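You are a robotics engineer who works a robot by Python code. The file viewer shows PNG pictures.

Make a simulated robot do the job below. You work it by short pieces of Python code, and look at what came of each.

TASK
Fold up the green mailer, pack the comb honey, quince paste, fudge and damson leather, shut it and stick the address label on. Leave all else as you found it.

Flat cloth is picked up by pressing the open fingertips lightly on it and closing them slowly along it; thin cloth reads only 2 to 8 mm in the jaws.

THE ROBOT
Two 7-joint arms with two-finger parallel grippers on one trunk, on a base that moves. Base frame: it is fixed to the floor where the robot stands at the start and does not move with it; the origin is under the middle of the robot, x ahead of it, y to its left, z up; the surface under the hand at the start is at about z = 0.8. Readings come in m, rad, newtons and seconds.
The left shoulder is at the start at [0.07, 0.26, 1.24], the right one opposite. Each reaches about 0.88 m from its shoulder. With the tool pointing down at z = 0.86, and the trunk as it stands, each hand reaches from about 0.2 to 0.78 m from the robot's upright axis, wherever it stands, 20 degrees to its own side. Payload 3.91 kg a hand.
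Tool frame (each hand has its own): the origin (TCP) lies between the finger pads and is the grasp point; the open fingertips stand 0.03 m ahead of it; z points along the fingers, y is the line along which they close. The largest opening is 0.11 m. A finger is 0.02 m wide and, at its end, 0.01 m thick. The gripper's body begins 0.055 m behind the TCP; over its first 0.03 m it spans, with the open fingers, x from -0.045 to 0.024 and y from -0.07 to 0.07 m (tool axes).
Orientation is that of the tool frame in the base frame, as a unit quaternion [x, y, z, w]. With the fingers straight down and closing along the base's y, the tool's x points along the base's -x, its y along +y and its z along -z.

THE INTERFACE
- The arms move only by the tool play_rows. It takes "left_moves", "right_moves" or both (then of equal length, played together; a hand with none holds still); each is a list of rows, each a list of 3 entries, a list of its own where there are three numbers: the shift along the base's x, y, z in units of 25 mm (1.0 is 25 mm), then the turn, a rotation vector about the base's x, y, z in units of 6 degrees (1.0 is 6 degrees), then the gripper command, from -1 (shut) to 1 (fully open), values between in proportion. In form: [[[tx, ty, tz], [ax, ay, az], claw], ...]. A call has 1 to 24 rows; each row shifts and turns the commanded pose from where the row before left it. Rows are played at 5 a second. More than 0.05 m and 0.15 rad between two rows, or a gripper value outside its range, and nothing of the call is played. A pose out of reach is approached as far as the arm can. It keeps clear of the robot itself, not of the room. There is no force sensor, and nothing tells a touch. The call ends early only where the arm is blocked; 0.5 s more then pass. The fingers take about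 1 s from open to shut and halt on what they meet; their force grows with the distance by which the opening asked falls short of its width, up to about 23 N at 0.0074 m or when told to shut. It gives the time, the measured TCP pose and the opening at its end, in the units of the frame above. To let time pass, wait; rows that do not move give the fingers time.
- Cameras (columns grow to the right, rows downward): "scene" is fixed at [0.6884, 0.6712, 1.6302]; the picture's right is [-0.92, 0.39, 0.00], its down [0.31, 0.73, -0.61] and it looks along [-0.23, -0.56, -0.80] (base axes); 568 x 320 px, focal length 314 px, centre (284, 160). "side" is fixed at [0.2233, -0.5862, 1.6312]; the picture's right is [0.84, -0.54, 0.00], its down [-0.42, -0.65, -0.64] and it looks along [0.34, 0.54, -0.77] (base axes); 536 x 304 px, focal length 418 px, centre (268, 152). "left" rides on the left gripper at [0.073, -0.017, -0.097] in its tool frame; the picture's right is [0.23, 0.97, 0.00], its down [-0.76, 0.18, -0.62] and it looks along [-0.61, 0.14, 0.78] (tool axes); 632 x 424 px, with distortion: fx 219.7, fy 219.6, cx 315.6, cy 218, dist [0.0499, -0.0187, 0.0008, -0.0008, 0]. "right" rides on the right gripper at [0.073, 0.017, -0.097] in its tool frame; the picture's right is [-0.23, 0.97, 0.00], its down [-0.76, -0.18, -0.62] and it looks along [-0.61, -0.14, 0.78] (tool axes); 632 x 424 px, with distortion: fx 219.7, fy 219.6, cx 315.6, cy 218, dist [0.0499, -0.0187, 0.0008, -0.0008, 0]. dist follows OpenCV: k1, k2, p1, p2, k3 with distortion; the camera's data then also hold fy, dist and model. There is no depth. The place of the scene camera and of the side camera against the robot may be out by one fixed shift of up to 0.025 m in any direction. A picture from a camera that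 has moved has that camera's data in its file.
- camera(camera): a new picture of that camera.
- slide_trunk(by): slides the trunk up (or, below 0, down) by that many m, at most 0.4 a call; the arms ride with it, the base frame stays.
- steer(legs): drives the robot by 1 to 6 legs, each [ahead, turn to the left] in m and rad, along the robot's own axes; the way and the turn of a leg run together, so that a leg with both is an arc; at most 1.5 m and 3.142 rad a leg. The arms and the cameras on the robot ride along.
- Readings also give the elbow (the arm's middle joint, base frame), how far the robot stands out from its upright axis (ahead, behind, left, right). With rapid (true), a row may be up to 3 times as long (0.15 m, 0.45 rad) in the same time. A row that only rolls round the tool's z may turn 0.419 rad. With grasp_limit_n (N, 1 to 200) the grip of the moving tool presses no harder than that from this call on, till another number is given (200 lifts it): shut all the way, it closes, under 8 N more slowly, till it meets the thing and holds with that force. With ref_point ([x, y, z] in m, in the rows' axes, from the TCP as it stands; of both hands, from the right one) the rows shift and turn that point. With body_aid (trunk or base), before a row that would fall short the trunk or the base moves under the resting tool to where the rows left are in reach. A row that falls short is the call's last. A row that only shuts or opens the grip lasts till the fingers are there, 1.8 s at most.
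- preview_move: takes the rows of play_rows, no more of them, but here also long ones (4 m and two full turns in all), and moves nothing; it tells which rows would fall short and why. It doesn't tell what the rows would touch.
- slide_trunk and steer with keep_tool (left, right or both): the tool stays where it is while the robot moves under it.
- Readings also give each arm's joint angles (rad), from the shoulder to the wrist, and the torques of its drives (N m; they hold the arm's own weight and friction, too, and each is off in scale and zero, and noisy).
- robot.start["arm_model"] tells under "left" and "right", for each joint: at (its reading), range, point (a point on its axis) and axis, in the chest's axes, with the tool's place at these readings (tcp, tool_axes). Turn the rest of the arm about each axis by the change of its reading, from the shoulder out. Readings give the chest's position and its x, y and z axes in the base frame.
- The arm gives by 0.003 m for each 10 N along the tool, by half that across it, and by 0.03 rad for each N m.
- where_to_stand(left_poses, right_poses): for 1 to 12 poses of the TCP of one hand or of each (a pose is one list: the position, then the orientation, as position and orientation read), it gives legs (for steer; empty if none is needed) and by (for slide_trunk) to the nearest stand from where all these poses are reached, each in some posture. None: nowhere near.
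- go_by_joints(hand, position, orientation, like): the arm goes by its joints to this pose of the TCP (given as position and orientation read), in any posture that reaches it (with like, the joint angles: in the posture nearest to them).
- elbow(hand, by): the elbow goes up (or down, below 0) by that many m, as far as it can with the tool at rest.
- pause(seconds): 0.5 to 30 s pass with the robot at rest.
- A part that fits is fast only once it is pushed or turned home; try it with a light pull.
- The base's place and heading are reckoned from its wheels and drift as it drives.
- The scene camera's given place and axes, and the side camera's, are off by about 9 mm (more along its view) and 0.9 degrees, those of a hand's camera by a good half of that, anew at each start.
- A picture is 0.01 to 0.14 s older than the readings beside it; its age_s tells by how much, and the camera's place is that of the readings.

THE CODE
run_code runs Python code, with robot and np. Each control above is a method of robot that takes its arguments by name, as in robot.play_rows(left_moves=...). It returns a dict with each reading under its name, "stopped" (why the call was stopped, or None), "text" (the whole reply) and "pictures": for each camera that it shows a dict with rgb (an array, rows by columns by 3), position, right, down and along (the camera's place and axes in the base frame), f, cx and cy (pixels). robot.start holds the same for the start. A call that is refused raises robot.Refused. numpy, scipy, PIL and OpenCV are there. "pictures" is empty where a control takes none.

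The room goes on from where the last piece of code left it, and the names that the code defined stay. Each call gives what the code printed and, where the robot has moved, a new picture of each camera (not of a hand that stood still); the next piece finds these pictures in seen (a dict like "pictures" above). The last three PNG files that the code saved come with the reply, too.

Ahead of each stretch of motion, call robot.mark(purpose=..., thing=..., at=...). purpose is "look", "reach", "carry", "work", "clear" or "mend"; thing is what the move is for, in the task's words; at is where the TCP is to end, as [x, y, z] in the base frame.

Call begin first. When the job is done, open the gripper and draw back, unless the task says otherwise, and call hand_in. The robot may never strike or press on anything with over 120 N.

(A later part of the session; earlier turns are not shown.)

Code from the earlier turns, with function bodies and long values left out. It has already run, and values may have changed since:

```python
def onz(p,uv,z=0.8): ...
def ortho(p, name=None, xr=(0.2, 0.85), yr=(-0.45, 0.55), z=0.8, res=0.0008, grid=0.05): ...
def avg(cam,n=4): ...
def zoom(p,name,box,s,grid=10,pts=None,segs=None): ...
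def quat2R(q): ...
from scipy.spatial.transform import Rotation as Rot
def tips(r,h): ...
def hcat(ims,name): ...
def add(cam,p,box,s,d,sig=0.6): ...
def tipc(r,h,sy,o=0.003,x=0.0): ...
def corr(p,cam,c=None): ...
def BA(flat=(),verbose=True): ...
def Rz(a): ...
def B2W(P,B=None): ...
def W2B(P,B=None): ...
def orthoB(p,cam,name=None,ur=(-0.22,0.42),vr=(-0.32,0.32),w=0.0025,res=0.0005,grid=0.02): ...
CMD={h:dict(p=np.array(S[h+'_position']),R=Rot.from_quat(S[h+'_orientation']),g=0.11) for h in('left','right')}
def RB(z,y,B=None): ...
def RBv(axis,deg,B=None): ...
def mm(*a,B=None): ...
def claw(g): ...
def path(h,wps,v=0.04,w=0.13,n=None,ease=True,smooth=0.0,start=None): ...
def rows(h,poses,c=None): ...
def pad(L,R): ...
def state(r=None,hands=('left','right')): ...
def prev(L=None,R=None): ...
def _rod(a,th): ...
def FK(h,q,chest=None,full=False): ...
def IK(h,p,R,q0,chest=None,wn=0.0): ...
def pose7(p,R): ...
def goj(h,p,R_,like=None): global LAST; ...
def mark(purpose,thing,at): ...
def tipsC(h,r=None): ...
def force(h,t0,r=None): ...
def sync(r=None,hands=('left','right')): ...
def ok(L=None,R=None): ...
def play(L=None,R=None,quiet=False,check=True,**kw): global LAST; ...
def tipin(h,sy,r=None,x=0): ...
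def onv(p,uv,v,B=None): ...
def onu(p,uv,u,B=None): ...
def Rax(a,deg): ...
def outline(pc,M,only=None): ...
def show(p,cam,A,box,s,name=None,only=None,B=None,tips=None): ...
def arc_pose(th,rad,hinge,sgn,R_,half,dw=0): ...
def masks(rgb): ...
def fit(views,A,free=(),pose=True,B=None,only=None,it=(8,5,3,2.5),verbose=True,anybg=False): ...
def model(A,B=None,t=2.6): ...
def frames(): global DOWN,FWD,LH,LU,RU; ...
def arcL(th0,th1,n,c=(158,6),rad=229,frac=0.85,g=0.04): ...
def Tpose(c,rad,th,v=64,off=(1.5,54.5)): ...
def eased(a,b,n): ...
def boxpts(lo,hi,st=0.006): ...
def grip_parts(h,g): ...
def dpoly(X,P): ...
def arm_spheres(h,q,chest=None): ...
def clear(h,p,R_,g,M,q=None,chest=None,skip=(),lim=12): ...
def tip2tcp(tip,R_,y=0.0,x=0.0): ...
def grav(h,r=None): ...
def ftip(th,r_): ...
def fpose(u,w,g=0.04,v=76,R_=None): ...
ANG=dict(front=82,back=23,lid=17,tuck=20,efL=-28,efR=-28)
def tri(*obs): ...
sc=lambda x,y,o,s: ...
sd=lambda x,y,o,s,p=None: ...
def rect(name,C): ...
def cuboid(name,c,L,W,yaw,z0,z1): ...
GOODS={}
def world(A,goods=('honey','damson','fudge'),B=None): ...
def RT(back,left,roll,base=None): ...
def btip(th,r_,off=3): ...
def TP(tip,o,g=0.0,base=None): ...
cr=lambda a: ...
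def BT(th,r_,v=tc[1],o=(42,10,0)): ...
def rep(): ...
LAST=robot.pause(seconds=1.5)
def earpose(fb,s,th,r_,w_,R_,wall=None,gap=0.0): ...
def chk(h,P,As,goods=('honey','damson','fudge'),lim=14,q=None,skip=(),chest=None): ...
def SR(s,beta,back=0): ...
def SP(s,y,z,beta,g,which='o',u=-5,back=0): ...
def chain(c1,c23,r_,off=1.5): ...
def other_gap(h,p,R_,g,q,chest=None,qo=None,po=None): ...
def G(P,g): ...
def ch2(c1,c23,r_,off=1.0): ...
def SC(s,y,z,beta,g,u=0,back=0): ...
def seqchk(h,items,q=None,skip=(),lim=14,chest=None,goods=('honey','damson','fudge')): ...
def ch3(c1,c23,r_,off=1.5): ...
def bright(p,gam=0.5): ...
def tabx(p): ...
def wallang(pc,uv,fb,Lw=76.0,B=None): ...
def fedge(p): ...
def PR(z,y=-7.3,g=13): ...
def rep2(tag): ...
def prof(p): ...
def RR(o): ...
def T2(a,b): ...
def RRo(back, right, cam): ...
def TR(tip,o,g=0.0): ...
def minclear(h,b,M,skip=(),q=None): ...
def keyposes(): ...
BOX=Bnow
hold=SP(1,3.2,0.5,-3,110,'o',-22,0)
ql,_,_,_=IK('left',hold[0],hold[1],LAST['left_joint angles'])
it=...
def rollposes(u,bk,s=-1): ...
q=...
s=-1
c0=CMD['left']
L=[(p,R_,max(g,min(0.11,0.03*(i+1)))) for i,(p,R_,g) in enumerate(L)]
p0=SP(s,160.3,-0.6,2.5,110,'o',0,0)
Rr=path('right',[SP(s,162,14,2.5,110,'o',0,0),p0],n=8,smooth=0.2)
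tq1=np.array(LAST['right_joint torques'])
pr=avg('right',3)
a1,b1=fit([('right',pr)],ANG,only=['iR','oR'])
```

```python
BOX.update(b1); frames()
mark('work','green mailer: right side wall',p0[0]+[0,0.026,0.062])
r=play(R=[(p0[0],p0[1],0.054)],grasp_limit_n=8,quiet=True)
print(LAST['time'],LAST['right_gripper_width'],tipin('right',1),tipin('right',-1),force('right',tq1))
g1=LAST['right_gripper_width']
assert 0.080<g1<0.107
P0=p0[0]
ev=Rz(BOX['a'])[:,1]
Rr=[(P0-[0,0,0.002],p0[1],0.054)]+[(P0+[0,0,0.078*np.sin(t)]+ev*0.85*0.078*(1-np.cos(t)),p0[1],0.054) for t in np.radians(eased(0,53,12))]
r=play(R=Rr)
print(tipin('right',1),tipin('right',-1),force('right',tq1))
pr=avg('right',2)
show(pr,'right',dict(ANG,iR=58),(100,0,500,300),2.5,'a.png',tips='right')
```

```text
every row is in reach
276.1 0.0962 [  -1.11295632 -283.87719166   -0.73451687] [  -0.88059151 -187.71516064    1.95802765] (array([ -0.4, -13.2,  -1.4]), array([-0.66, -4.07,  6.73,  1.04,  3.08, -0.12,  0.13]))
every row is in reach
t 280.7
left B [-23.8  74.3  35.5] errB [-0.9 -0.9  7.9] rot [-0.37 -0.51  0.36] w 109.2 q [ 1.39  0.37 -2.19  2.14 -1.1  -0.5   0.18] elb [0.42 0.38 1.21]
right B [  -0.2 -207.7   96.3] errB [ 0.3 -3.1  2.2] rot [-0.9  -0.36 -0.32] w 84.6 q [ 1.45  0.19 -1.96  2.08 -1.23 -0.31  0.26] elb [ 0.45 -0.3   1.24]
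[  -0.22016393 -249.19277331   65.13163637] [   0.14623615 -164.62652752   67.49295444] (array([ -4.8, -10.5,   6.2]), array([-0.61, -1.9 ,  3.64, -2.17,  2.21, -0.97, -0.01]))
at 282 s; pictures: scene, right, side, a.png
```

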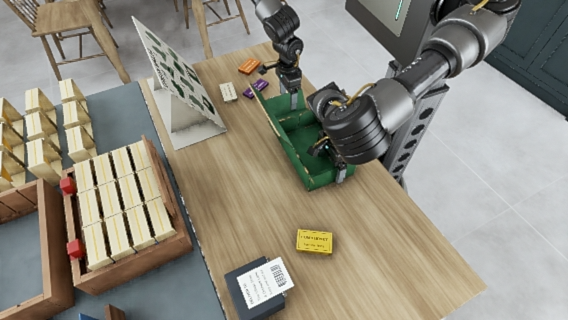

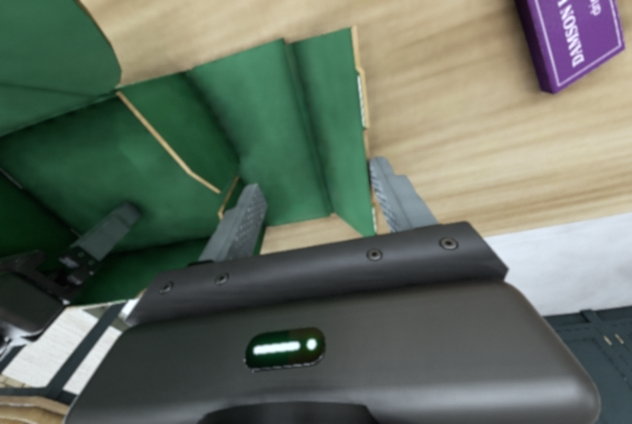

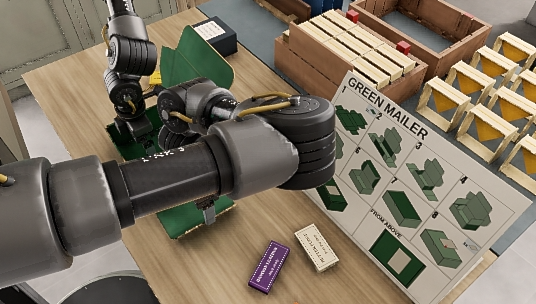

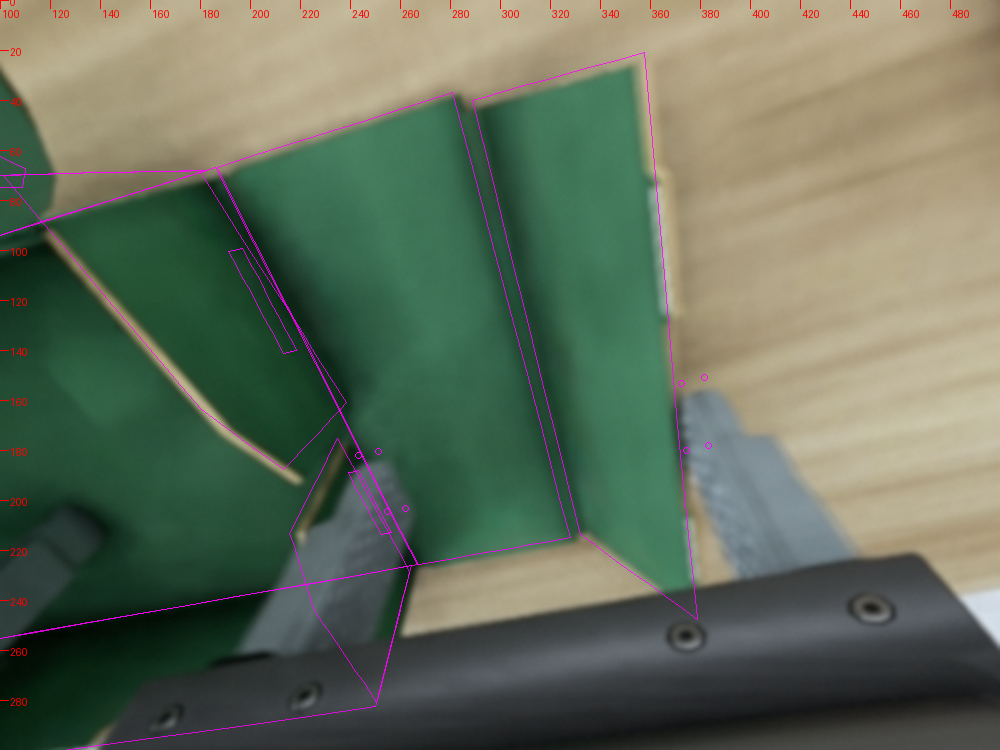

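```python
g1=LAST['right_gripper_width']
tc=W2B(CMD['right']['p']+CMD['right']['R'].apply([0,g1/2,0.03]))*1000; print(tc)
y1,z1=-tc[1]-126.5,tc[2]
Rr=path('right',[G(SP(s,y1-1.5,z1-0.5,16,g1*1000,'o',0,0),54)],n=7)
wps=[SP(s,*ch2(0,ps_,67),b,54,'o',0,0) for ps_,b in [(74,21),(82,26),(90,31),(100,36),(110,40),(120,43)]]
mark('work','green mailer: right side wall',wps[-1][0])
r=play(R=Rr+[Rr[-1]]*2,quiet=True)
print(LAST['right_gripper_width'],tipin('right',1),force('right',tq1))
pr=avg('right',1)
show(pr,'right',dict(ANG,iR=70),(100,0,500,300),2.5,'a.png',tips='right')
```

```text
[  -0.47723767 -245.6455855    62.247536  ]
every row is in reach
0.0544 [  -1.38124032 -232.90197617   71.91733733] (array([-6.1, -8.9, 18.5]), array([-3.82, -1.04, -0.49, -3.68,  1.07, -0.92,  0.02]))
at 285 s; pictures: scene, right, side, a.png
```

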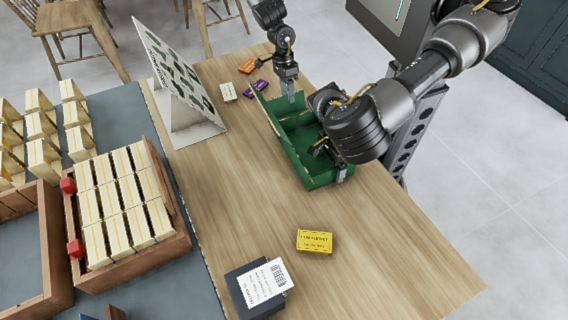

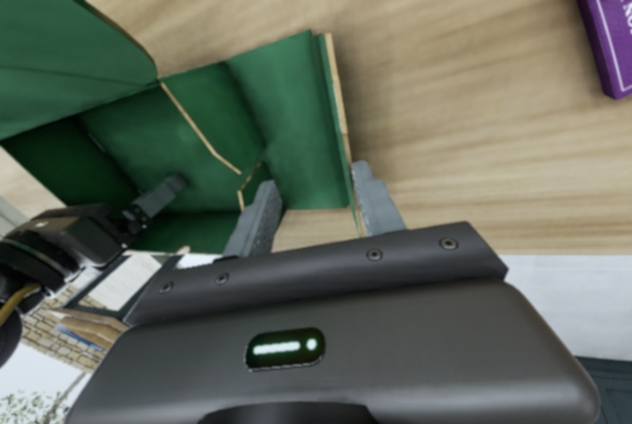

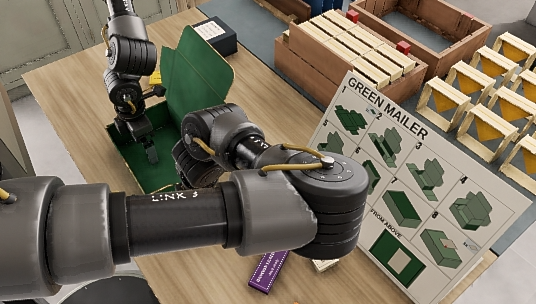

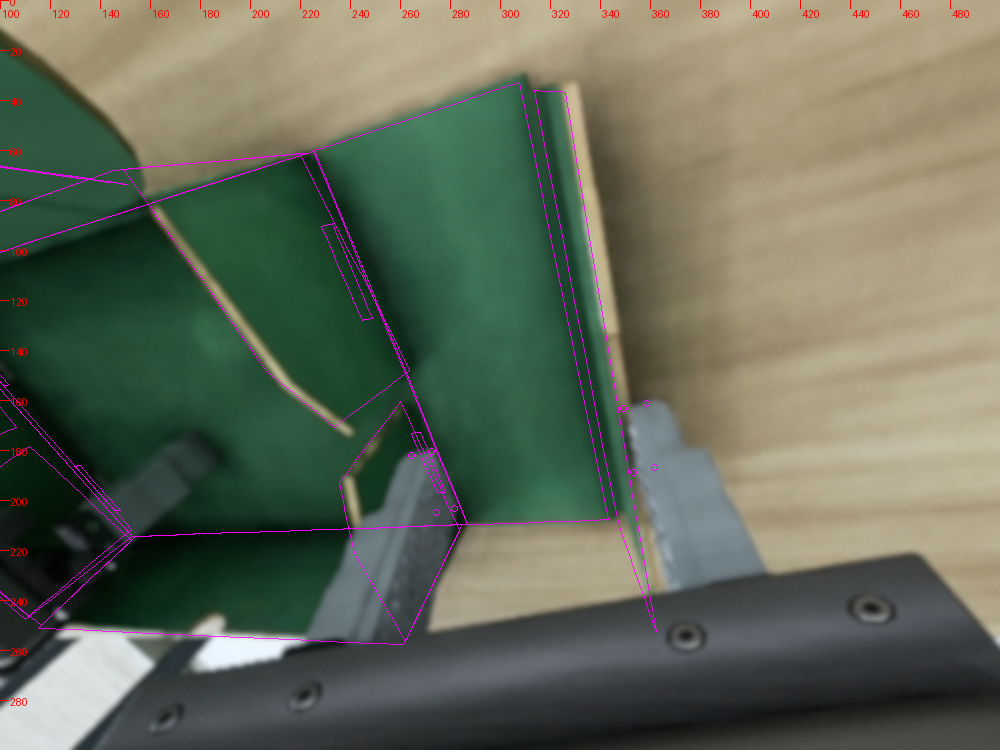

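```python
Rr=path('right',wps,v=0.007,w=0.06,smooth=0.4); print(len(Rr))
r=play(R=Rr+[Rr[-1]])
print(tipin('right',1),ch2(0,120,67)+[126.5,0],force('right',tq1))
pr=avg('right',2); pl=avg('left',2)
show(pr,'right',dict(ANG,iR=120),(100,0,500,300),2.5,'a.png',tips='right')
show(pl,'left',dict(ANG,iR=120),(380,0,632,330),2.5,'b.png',tips='right')
```

```text
10
every row is in reach
t 287.8
left B [-23.8  74.4  35.4] errB [-0.9 -0.9  7.8] rot [-0.37 -0.28  0.37] w 108.9 q [ 1.39  0.37 -2.19  2.14 -1.1  -0.5   0.18] elb [0.42 0.38 1.21]
right B [  -0.5 -173.8  105.7] errB [-0.5 -0.7  0.1] rot [ 0.69  0.13 -0.21] w 53.7 q [ 1.14  0.65 -1.78  2.11 -0.54 -0.27 -0.5 ] elb [ 0.36 -0.46  1.15]
[  -0.58389771 -172.51443866   65.46065408] [172.3660254   65.21985448] (array([ 2.4,  2.5, -4.3]), array([-2.16,  1.58,  2.36,  1.55,  0.89,  0.45, -0.08]))
at 288 s; pictures: scene, right, side, a.png, b.png
```

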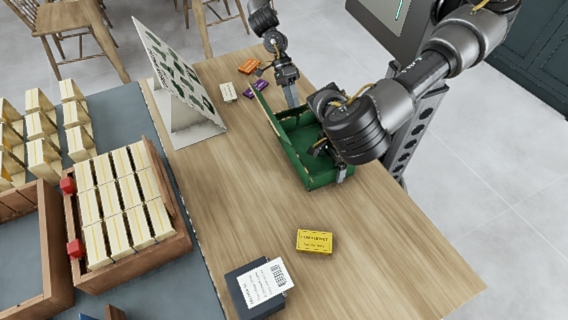

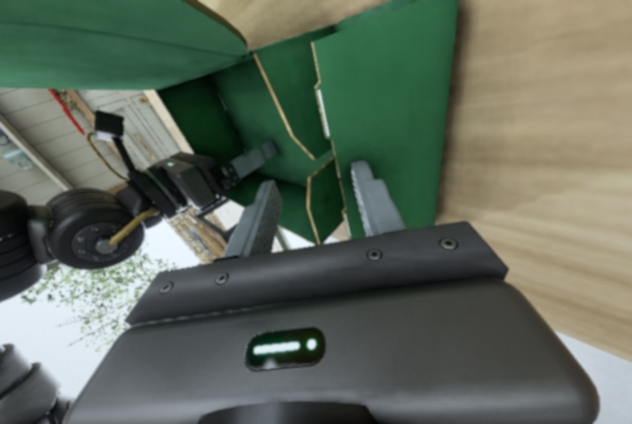

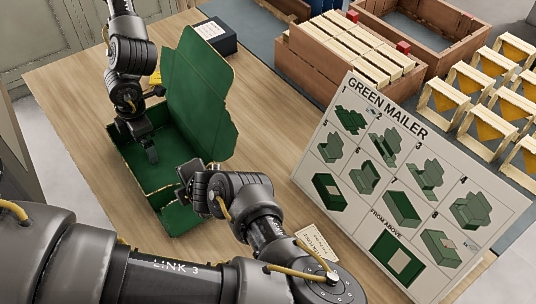

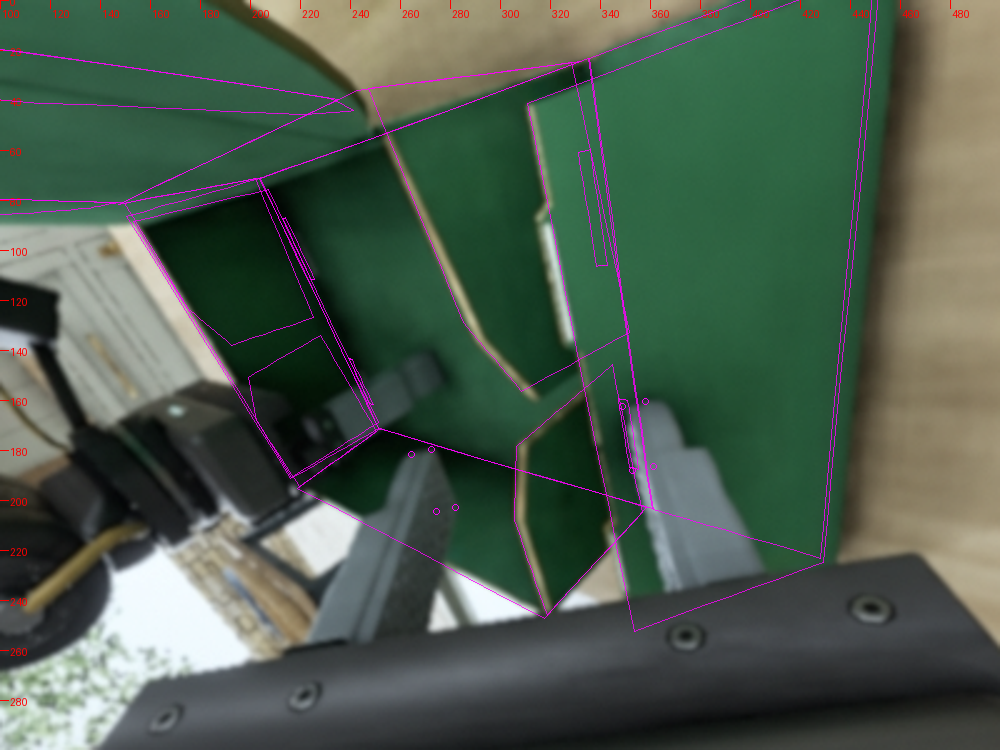

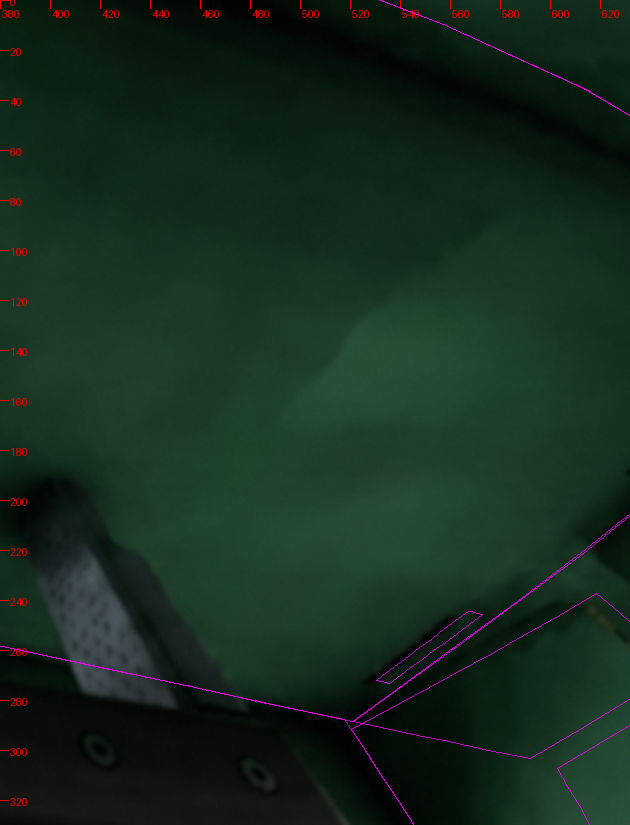

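```python
U0,BK=-15,-7
wps=[SP(s,*ch2(0,121,62),43,54,'o',0,0),SP(s,*ch2(0,100,55),40,50,'o',-4,-2),SP(s,*ch2(0,76,43),36,40,'o',-10,-5),SP(s,*ch2(0,56,32,2.5),34,28,'o',U0,BK)]
Rr=[wps[0]]*3+path('right',wps[1:],v=0.013,w=0.07,smooth=0.4,start=wps[0]); print(len(Rr))
mark('reach','green mailer: right side wall',SC(s,*ch3(0,57,9),33,13,U0,BK)[0])
r=play(R=Rr,grasp_limit_n=12)
pr=avg('right',2); ps=avg('side',2)
A=dict(ANG,iR=57)
a1,b1=fit([('right',pr),('side',ps)],A,free=['iR'],pose=False,only=['iR'])
show(pr,'right',A,(100,0,500,300),2.5,'a.png',tips='right')
```

```text
10
every row is in reach
t 291.0
left B [-23.8  74.3  35.4] errB [-0.9 -0.9  7.8] rot [-0.48 -0.28  0.26] w 109.2 q [ 1.39  0.37 -2.19  2.14 -1.1  -0.5   0.18] elb [0.42 0.38 1.21]
right B [ -19.7 -230.5   61.1] errB [-1.1  1.8 -0.9] rot [ 1.03  0.28 -0.29] w 27.8 q [ 1.05  0.76 -1.83  2.16 -0.52 -0.5  -0.61] elb [ 0.32 -0.5   1.14]
n [3, 13] rms 1.35 dx [0.3] sd [0.2] {'front': 85, 'back': 86, 'lid': -11.5, 'tuck': np.float64(-11.9), 'efL': 90, 'efR': 88, 'dL': np.float64(1.7), 'dR': np.float64(17.0), 'ebL': 90, 'ebR': 81, 'oL': 90, 'iL': 180, 'oR': 0, 'iR': np.float64(57.3)} [0.3588 0.1199 0.8   ] 1.74
at 291 s; pictures: scene, right, side, a.png
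```

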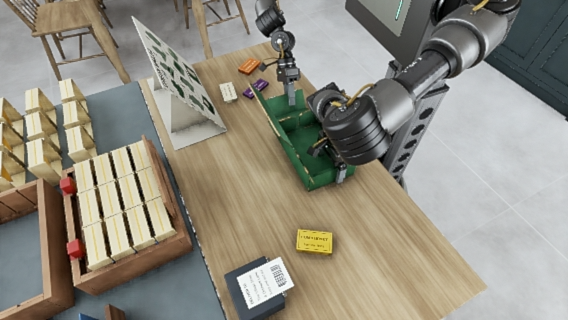

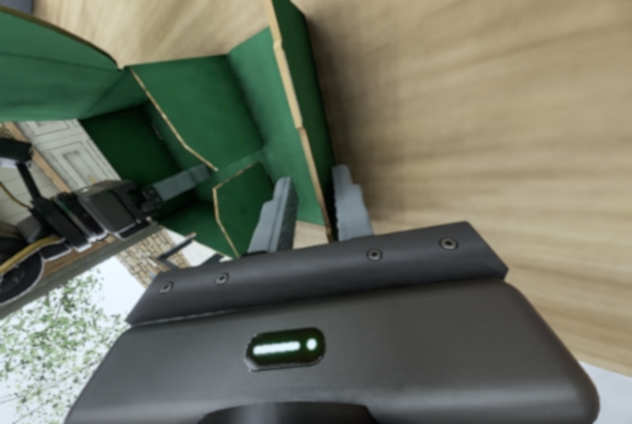

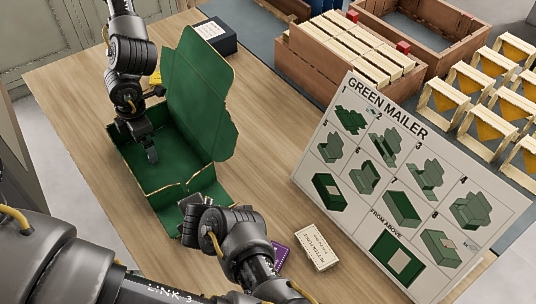

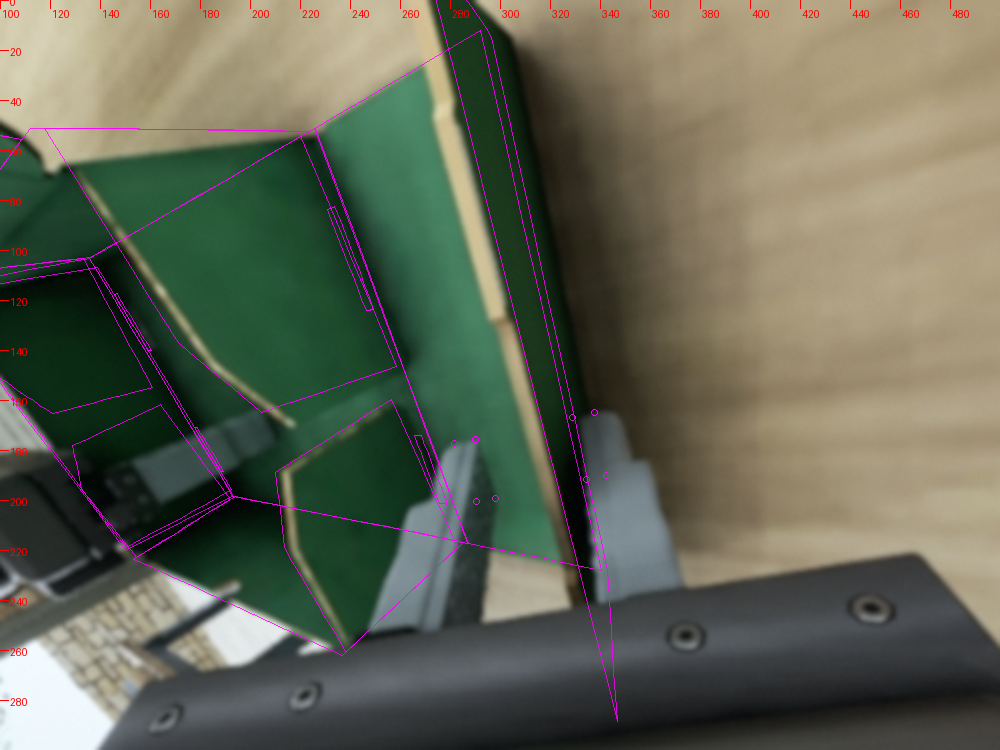

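```python
Rr=[SC(s,*ch3(0,57,27),33,19,U0,BK),SC(s,*ch3(0,57,20),33,14,U0,BK),SC(s,*ch3(0,57,13),33,13,U0,BK),SC(s,*ch3(0,57,9),33,13,U0,BK)]
r=play(R=Rr,quiet=True)
r=play(R=[G(Rr[-1],0)],quiet=True); print(LAST['right_gripper_width'])
assert 0.0003<LAST['right_gripper_width']<0.008
tq2=np.array(LAST['right_joint torques'])
wps=[SC(s,*ch3(c1,c23,9),90-c1-c23,0,U0,BK) for c1,c23 in[(5,54),(12,50),(22,44),(34,36),(46,29),(58,21),(70,14),(80,8),(87,3)]]
Rr=path('right',wps,v=0.011,w=0.06,smooth=0.3); print(len(Rr))
mark('work','green mailer: right side wall',Rr[-1][0])
r=play(R=Rr)
print(force('right',tq2))
pr=avg('right',2); ps=avg('side',2); pl=avg('left',2); pc=avg('scene',2)
A=dict(ANG,oR=87,iR=3,efR=89,ebR=89)
show(pr,'right',A,(0,0,532,424),1.9,'a.png',tips='right')
show(pl,'left',A,(380,100,632,424),2.5,'b.png',tips='right')
show(pc,'scene',A,(240,60,370,200),6,'c.png',tips='right')
```

```text
every row is in reach
every row is in reach
0.0029
14
every row is in reach
t 296.5
left B [-22.4  74.4  35.4] errB [ 0.5 -0.9  7.8] rot [-0.49 -0.5   0.25] w 109.5 q [ 1.37  0.37 -2.2   2.12 -1.09 -0.51  0.16] elb [0.42 0.37 1.21]
right B [ -19.6 -131.9  125.7] errB [-1.  1.  2.] rot [ 0.38  0.23 -0.34] w 3.0 q [ 1.59 -0.13 -2.05  2.08 -1.19 -0.31  0.58] elb [ 0.44 -0.18  1.29]
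(array([-9.6, -4. ,  8.5]), array([ 1.88, -0.69, -1.4 , -4.39, -1.23, -0.79,  0.03]))
at 297 s; pictures: scene, right, side, a.png, b.png, c.png
```

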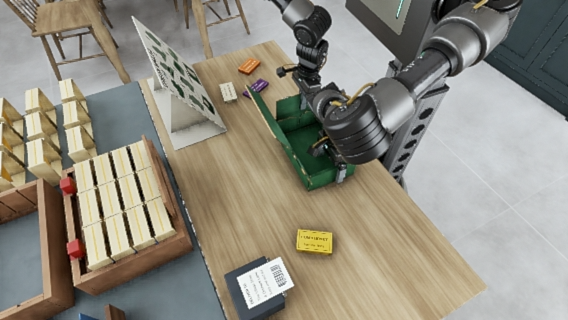

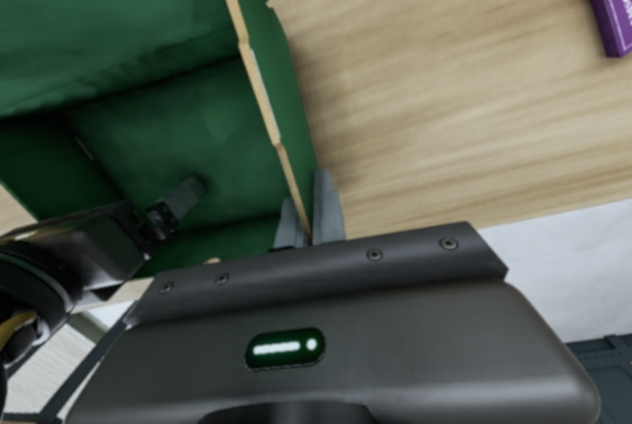

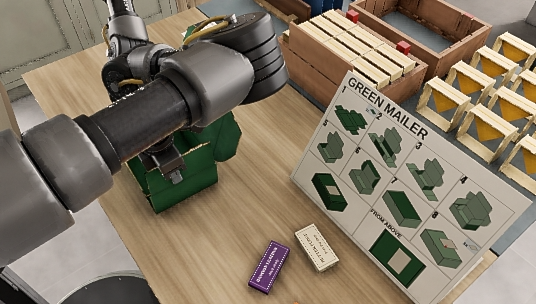

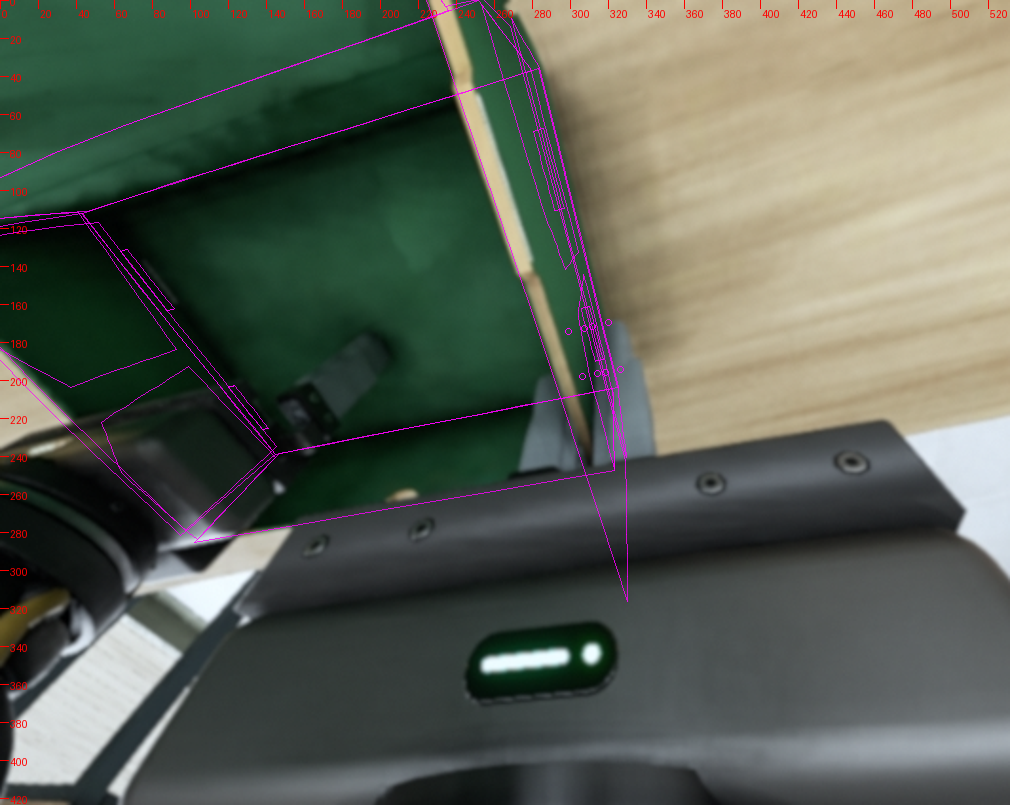

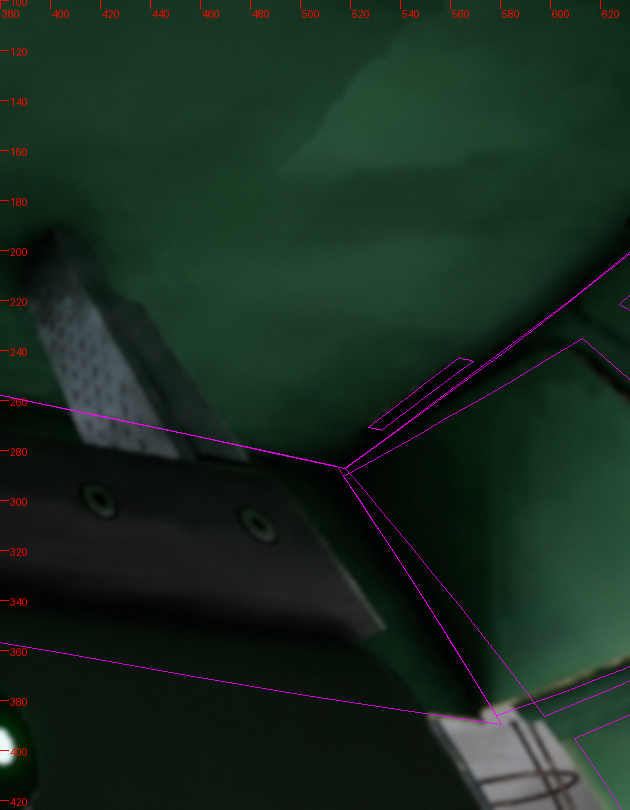

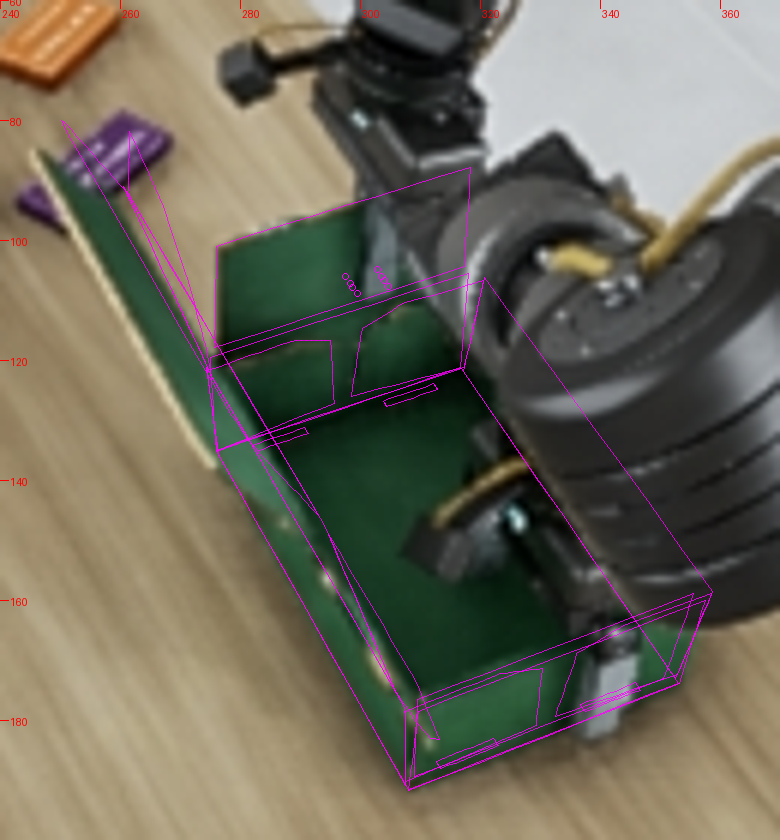

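```python
a1,b1=fit([('side',ps),('scene',pc)],A,free=['lid','dR','tuck','back'],pose=False,only=['lid','dR','tuck','back'],it=(10,6,4,3))
show(ps,'side',a1,(110,80,260,230),6,'a.png')
zoom(ps,'b.png',(110,80,260,230),6)
zoom(bright(pr),'c.png',(150,0,330,120),5)
```

```text
n [22, 42] rms 0.77 dx [ 13.9 -64.    0.    2. ] sd [ 1.8  4.1 35.   0.9] {'front': 85, 'back': np.float64(88.0), 'lid': np.float64(2.4), 'tuck': np.float64(-11.9), 'efL': 90, 'efR': 89, 'dL': np.float64(1.7), 'dR': np.float64(-47.0), 'ebL': 90, 'ebR': 89, 'oL': 90, 'iL': 180, 'oR': 87, 'iR': 3} [0.3588 0.1199 0.8   ] 1.74
at 297 s; pictures: a.png, b.png, c.png
```

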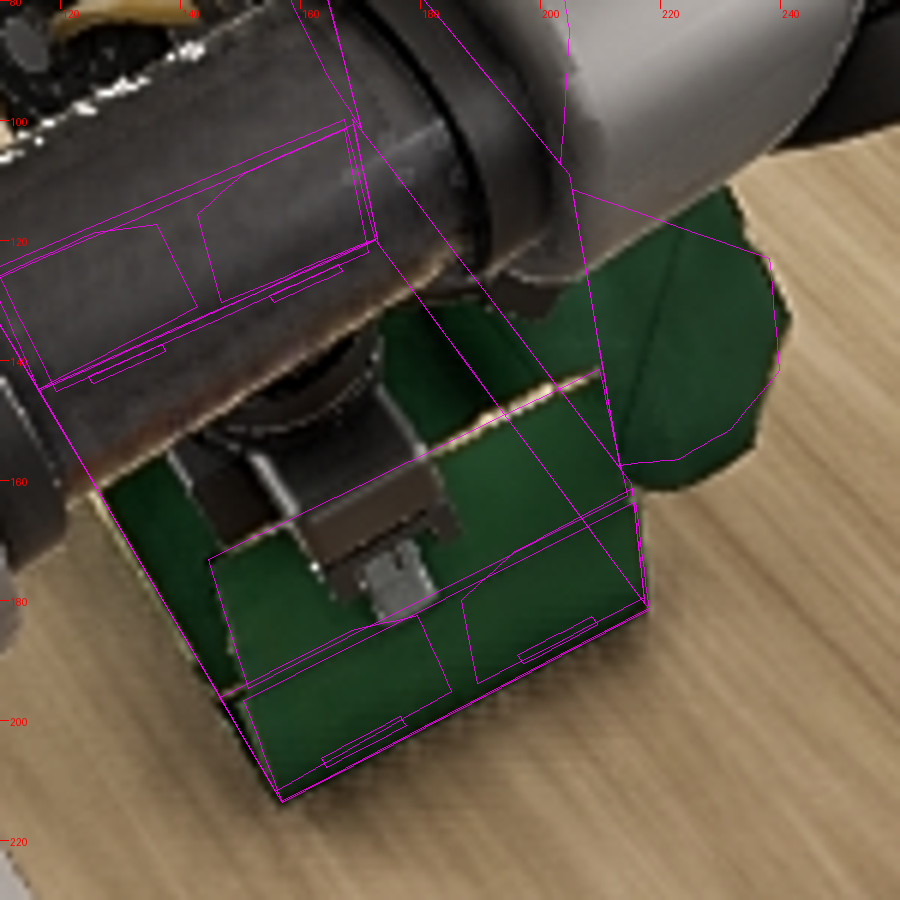

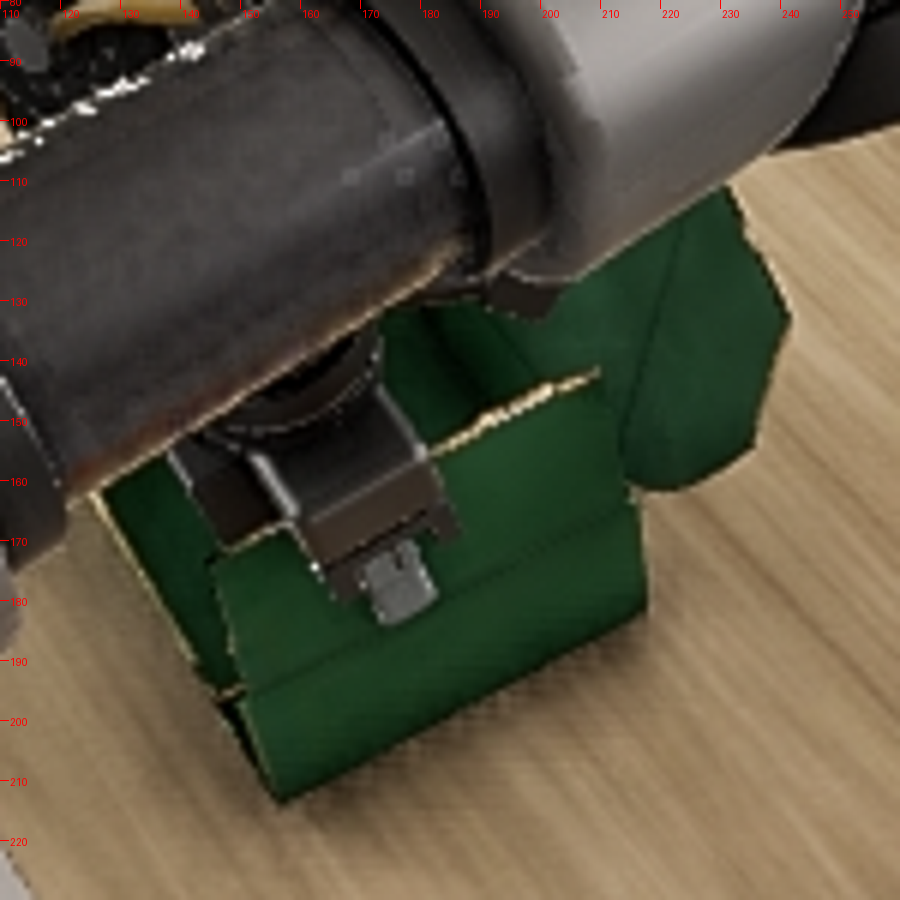

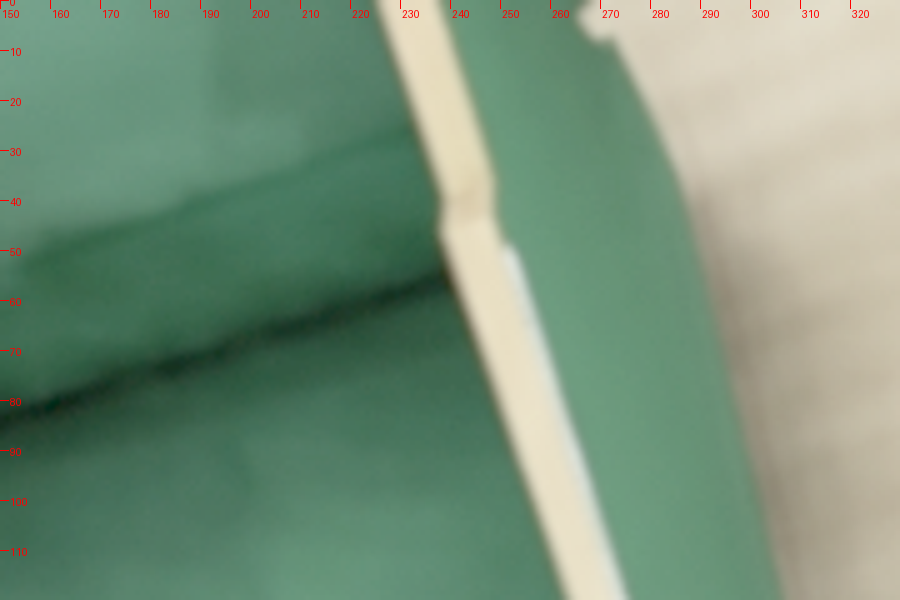

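```python
A1=dict(A,lid=-19,dR=3)
a1,b1=fit([('side',ps),('scene',pc)],A1,free=['lid','dR'],pose=False,only=['lid','dR','tuck','dL'],it=(6,4,3))
show(ps,'side',a1,(110,0,260,230),4,'a.png')
show(pc,'scene',a1,(230,60,370,200),6,'b.png')
print(clear('right',np.array(LAST['right_position']),Rot.from_quat(LAST['right_orientation']),0.003,world(a1),LAST['right_joint angles'],lim=60))
print(clear('left',np.array(LAST['left_position']),Rot.from_quat(LAST['left_orientation']),0.11,world(a1),LAST['left_joint angles'],lim=40))
```

```text
n [20, 90] rms 0.49 dx [4.2 0.4] sd [0.1 0.5] {'front': 85, 'back': 86, 'lid': np.float64(-14.8), 'tuck': np.float64(-11.9), 'efL': 90, 'efR': 89, 'dL': np.float64(1.7), 'dR': np.float64(3.4), 'ebL': 90, 'ebR': 89, 'oL': 90, 'iL': 180, 'oR': 87, 'iR': 3} [0.3588 0.1199 0.8   ] 1.74
[(0, 'f-', 'iR'), (3, 'f+', 'iR'), (17, 'f-', 'oR'), (17, 'f+', 'oR'), (18, 'body', 'iR'), (19, 'f-', 'efR'), (21, 'f+', 'efR'), (34, 'f-', 'ebR'), (35, 'f+', 'ebR'), (58, 'cam', 'dR')]
[(0, 'f+', 'base'), (1, 'f-', 'oL'), (2, 'f+', 'table'), (5, 'f-', 'efL'), (7, 'f-', 'base'), (7, 'f-', 'iL'), (7, 'f-', 'table'), (14, 'body', 'iL'), (14, 'body', 'oL'), (15, 'body', 'efL'), (19, 'f-', 'ebL'), (22, 'cam', 'lid'), (23, 'cam', 'dL'), (24, 'body', 'front'), (27, 'body', 'ebL')]
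at 297 s; pictures: a.png, b.png
```

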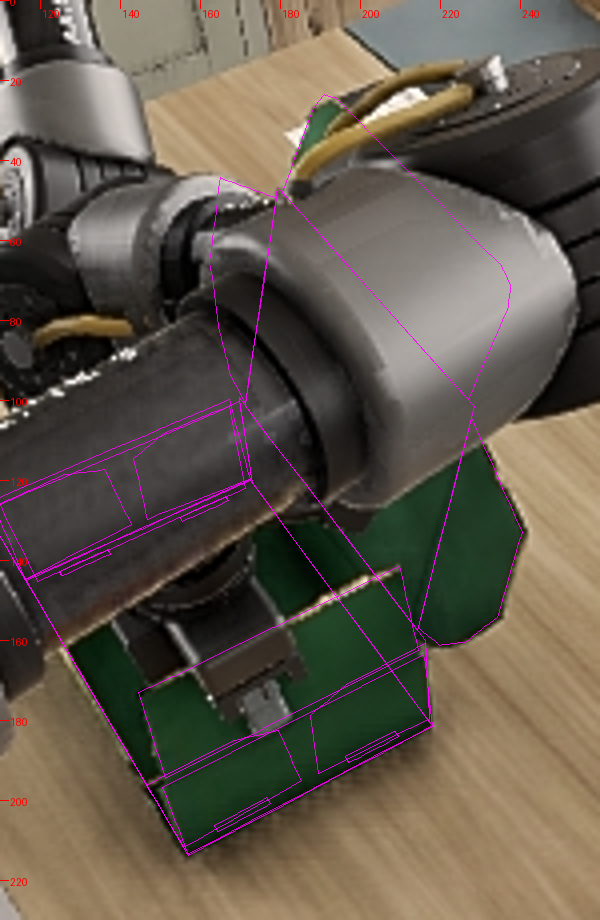

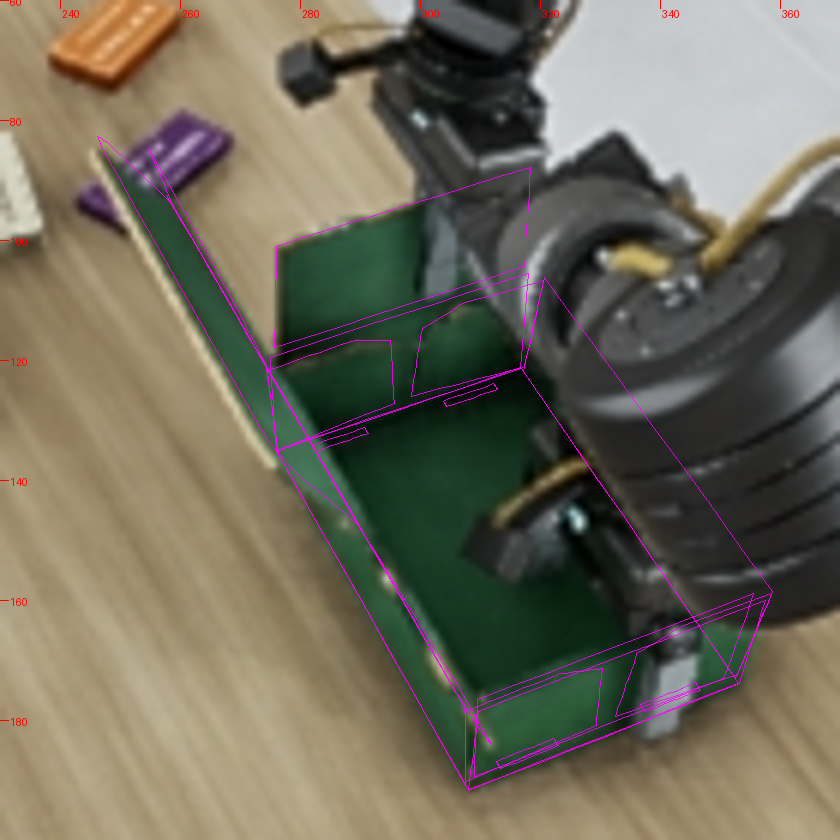

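```python
ANG.update(lid=-15,dR=3.4,efR=89,ebR=89,oR=88,iR=3)
K=[(8.3,93,0,9),(8.3,88,1,17),(8.3,83,3,26),(8.2,78,6,36),(8,73,10,46),(7.8,70,16,57),(7.6,69,22,68),(7.5,68,28,79),(7.5,68,34,90),(7.5,68,40,100),(7.5,68,46,107),(7.5,68,52,110),(7,68.5,57,110),(5.5,70,62,110),(4,71,68,110)]
Rr=[SP(s,y,z,b,g,'o',U0,BK) for y,z,b,g in K]
mark('work','green mailer: right inner wall',Rr[-1][0])
r=play(R=Rr,grasp_limit_n=200)
print(tipin('right',1),tipin('right',-1))
pr=avg('right',2); ps=avg('side',2); pc=avg('scene',2)
A=dict(ANG,oR=90,iR=31)
a1,b1=fit([('scene',pc),('side',ps),('right',pr)],A,free=['iR'],pose=False,only=['iR'],it=(10,6,3))
show(pr,'right',a1,(0,0,632,424),1.6,'a.png',tips='right')
show(pc,'scene',a1,(240,60,370,200),6,'c.png',tips='right')
```

```text
every row is in reach
t 299.9
left B [-22.3  74.3  35.3] errB [ 0.6 -1.   7.7] rot [-0.71 -0.27  0.26] w 109.5 q [ 1.38  0.37 -2.19  2.13 -1.09 -0.5   0.16] elb [0.42 0.37 1.21]
right B [ -19.1 -138.1  131.8] errB [-0.5 -0.6 -1.3] rot [ 0.91  0.13 -0.05] w 109.9 q [ 0.93  0.72 -1.85  2.11  0.02 -0.13 -0.82] elb [ 0.31 -0.48  1.11]
[ -15.60405965 -130.13064547   69.80823197] [-15.3335013  -90.58948589 172.34814371]
n [21, 0, 0] rms 0.59 dx [2.4] sd [0.5] {'front': 85, 'back': 86, 'lid': -15, 'tuck': np.float64(-11.9), 'efL': 90, 'efR': 89, 'dL': np.float64(1.7), 'dR': 3.4, 'ebL': 90, 'ebR': 89, 'oL': 90, 'iL': 180, 'oR': 90, 'iR': np.float64(33.4)} [0.3588 0.1199 0.8   ] 1.74
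at 300 s; pictures: scene, right, side, a.png, c.png
```

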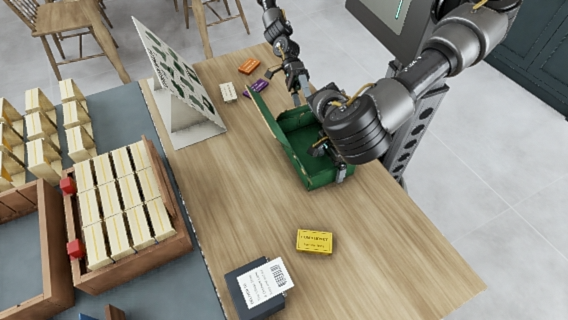

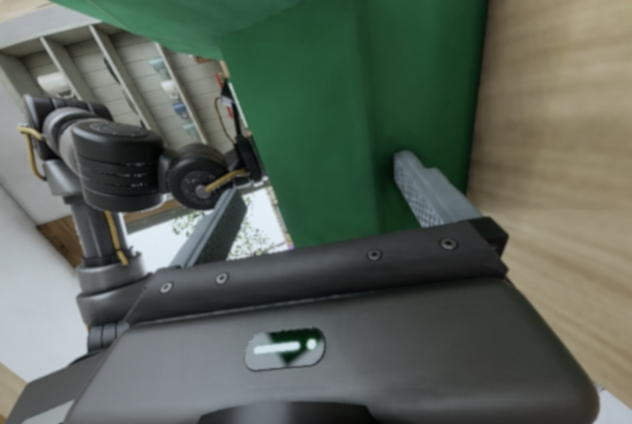

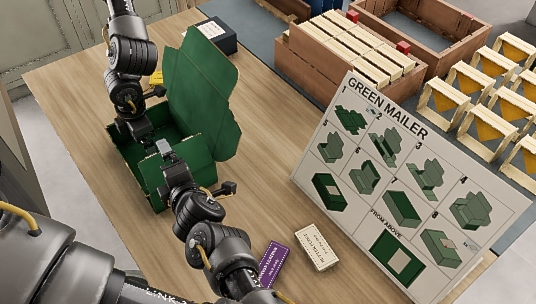

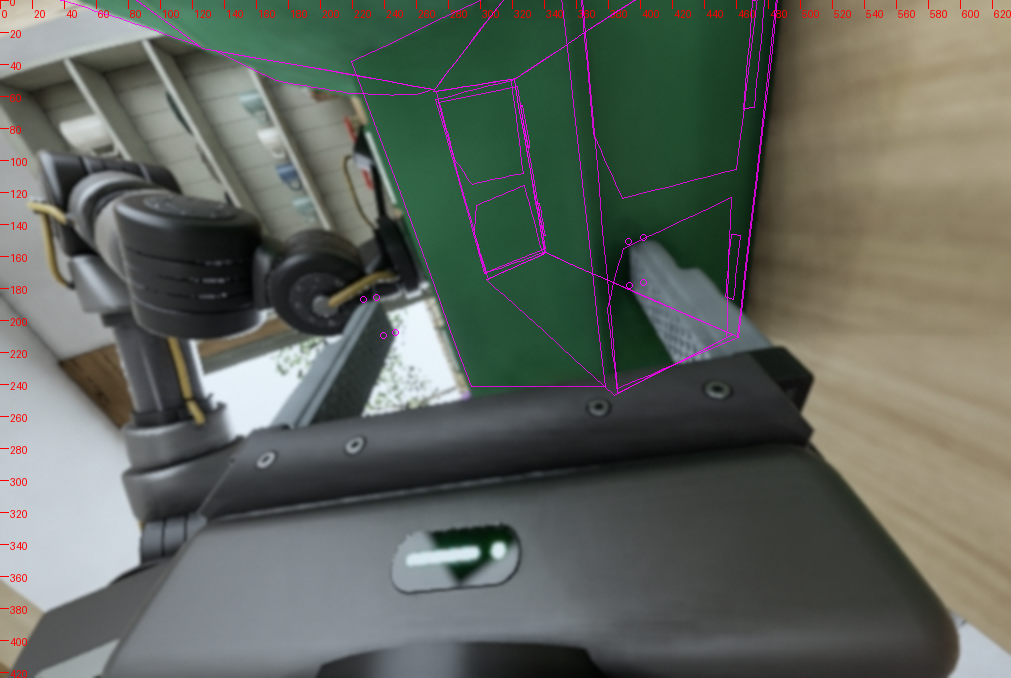

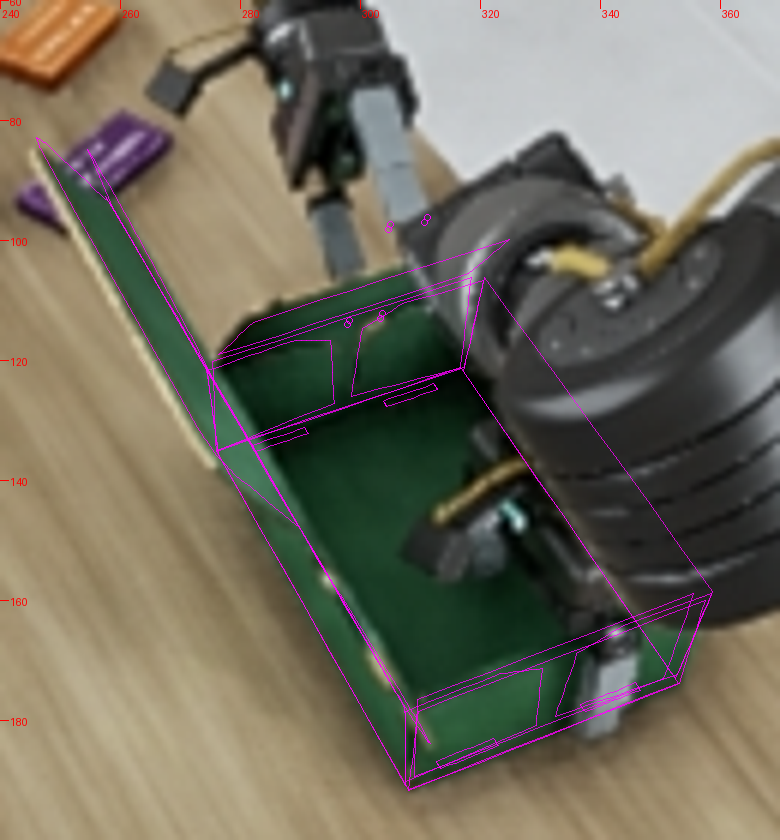

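```python
K1=[(4,71,68,96),(4,71,68,82),(4,71,66,70),(4,71,63,65),(4,71,60,61),(4,70,53,57),(4,70,46,55),(4,70,39,54),(4,69,32,54),(4,69,25,54),(4,68,18,54),(4,67,13,54)]
Rr=[SP(s,y,z,b,g,'o',U0,BK) for y,z,b,g in K1]
r=play(R=Rr)
print(tipin('right',1),tipin('right',-1))
pr=avg('right',2); pc=avg('scene',2); pl=avg('left',2)
A=dict(ANG,oR=90,iR=96)
show(pr,'right',A,(0,0,632,424),1.6,'a.png',tips='right')
show(pl,'left',A,(380,100,632,424),2.5,'b.png',tips='right')
```

```text
every row is in reach
t 302.8
left B [-22.3  74.2  35.2] errB [ 0.6 -1.1  7.6] rot [-0.71 -0.27  0.26] w 109.6 q [ 1.37  0.37 -2.2   2.12 -1.09 -0.51  0.16] elb [0.42 0.37 1.21]
right B [ -19.  -109.1  103. ] errB [-0.4  1.8  0.9] rot [ 0.7  -0.25 -0.  ] w 54.0 q [ 1.47  0.   -2.03  2.08 -1.02 -0.52  0.39] elb [ 0.45 -0.24  1.25]
[ -15.23068329 -128.30976562   67.69334357] [-15.28133832 -75.8456488   80.48059816]
at 303 s; pictures: scene, right, side, a.png, b.png
```

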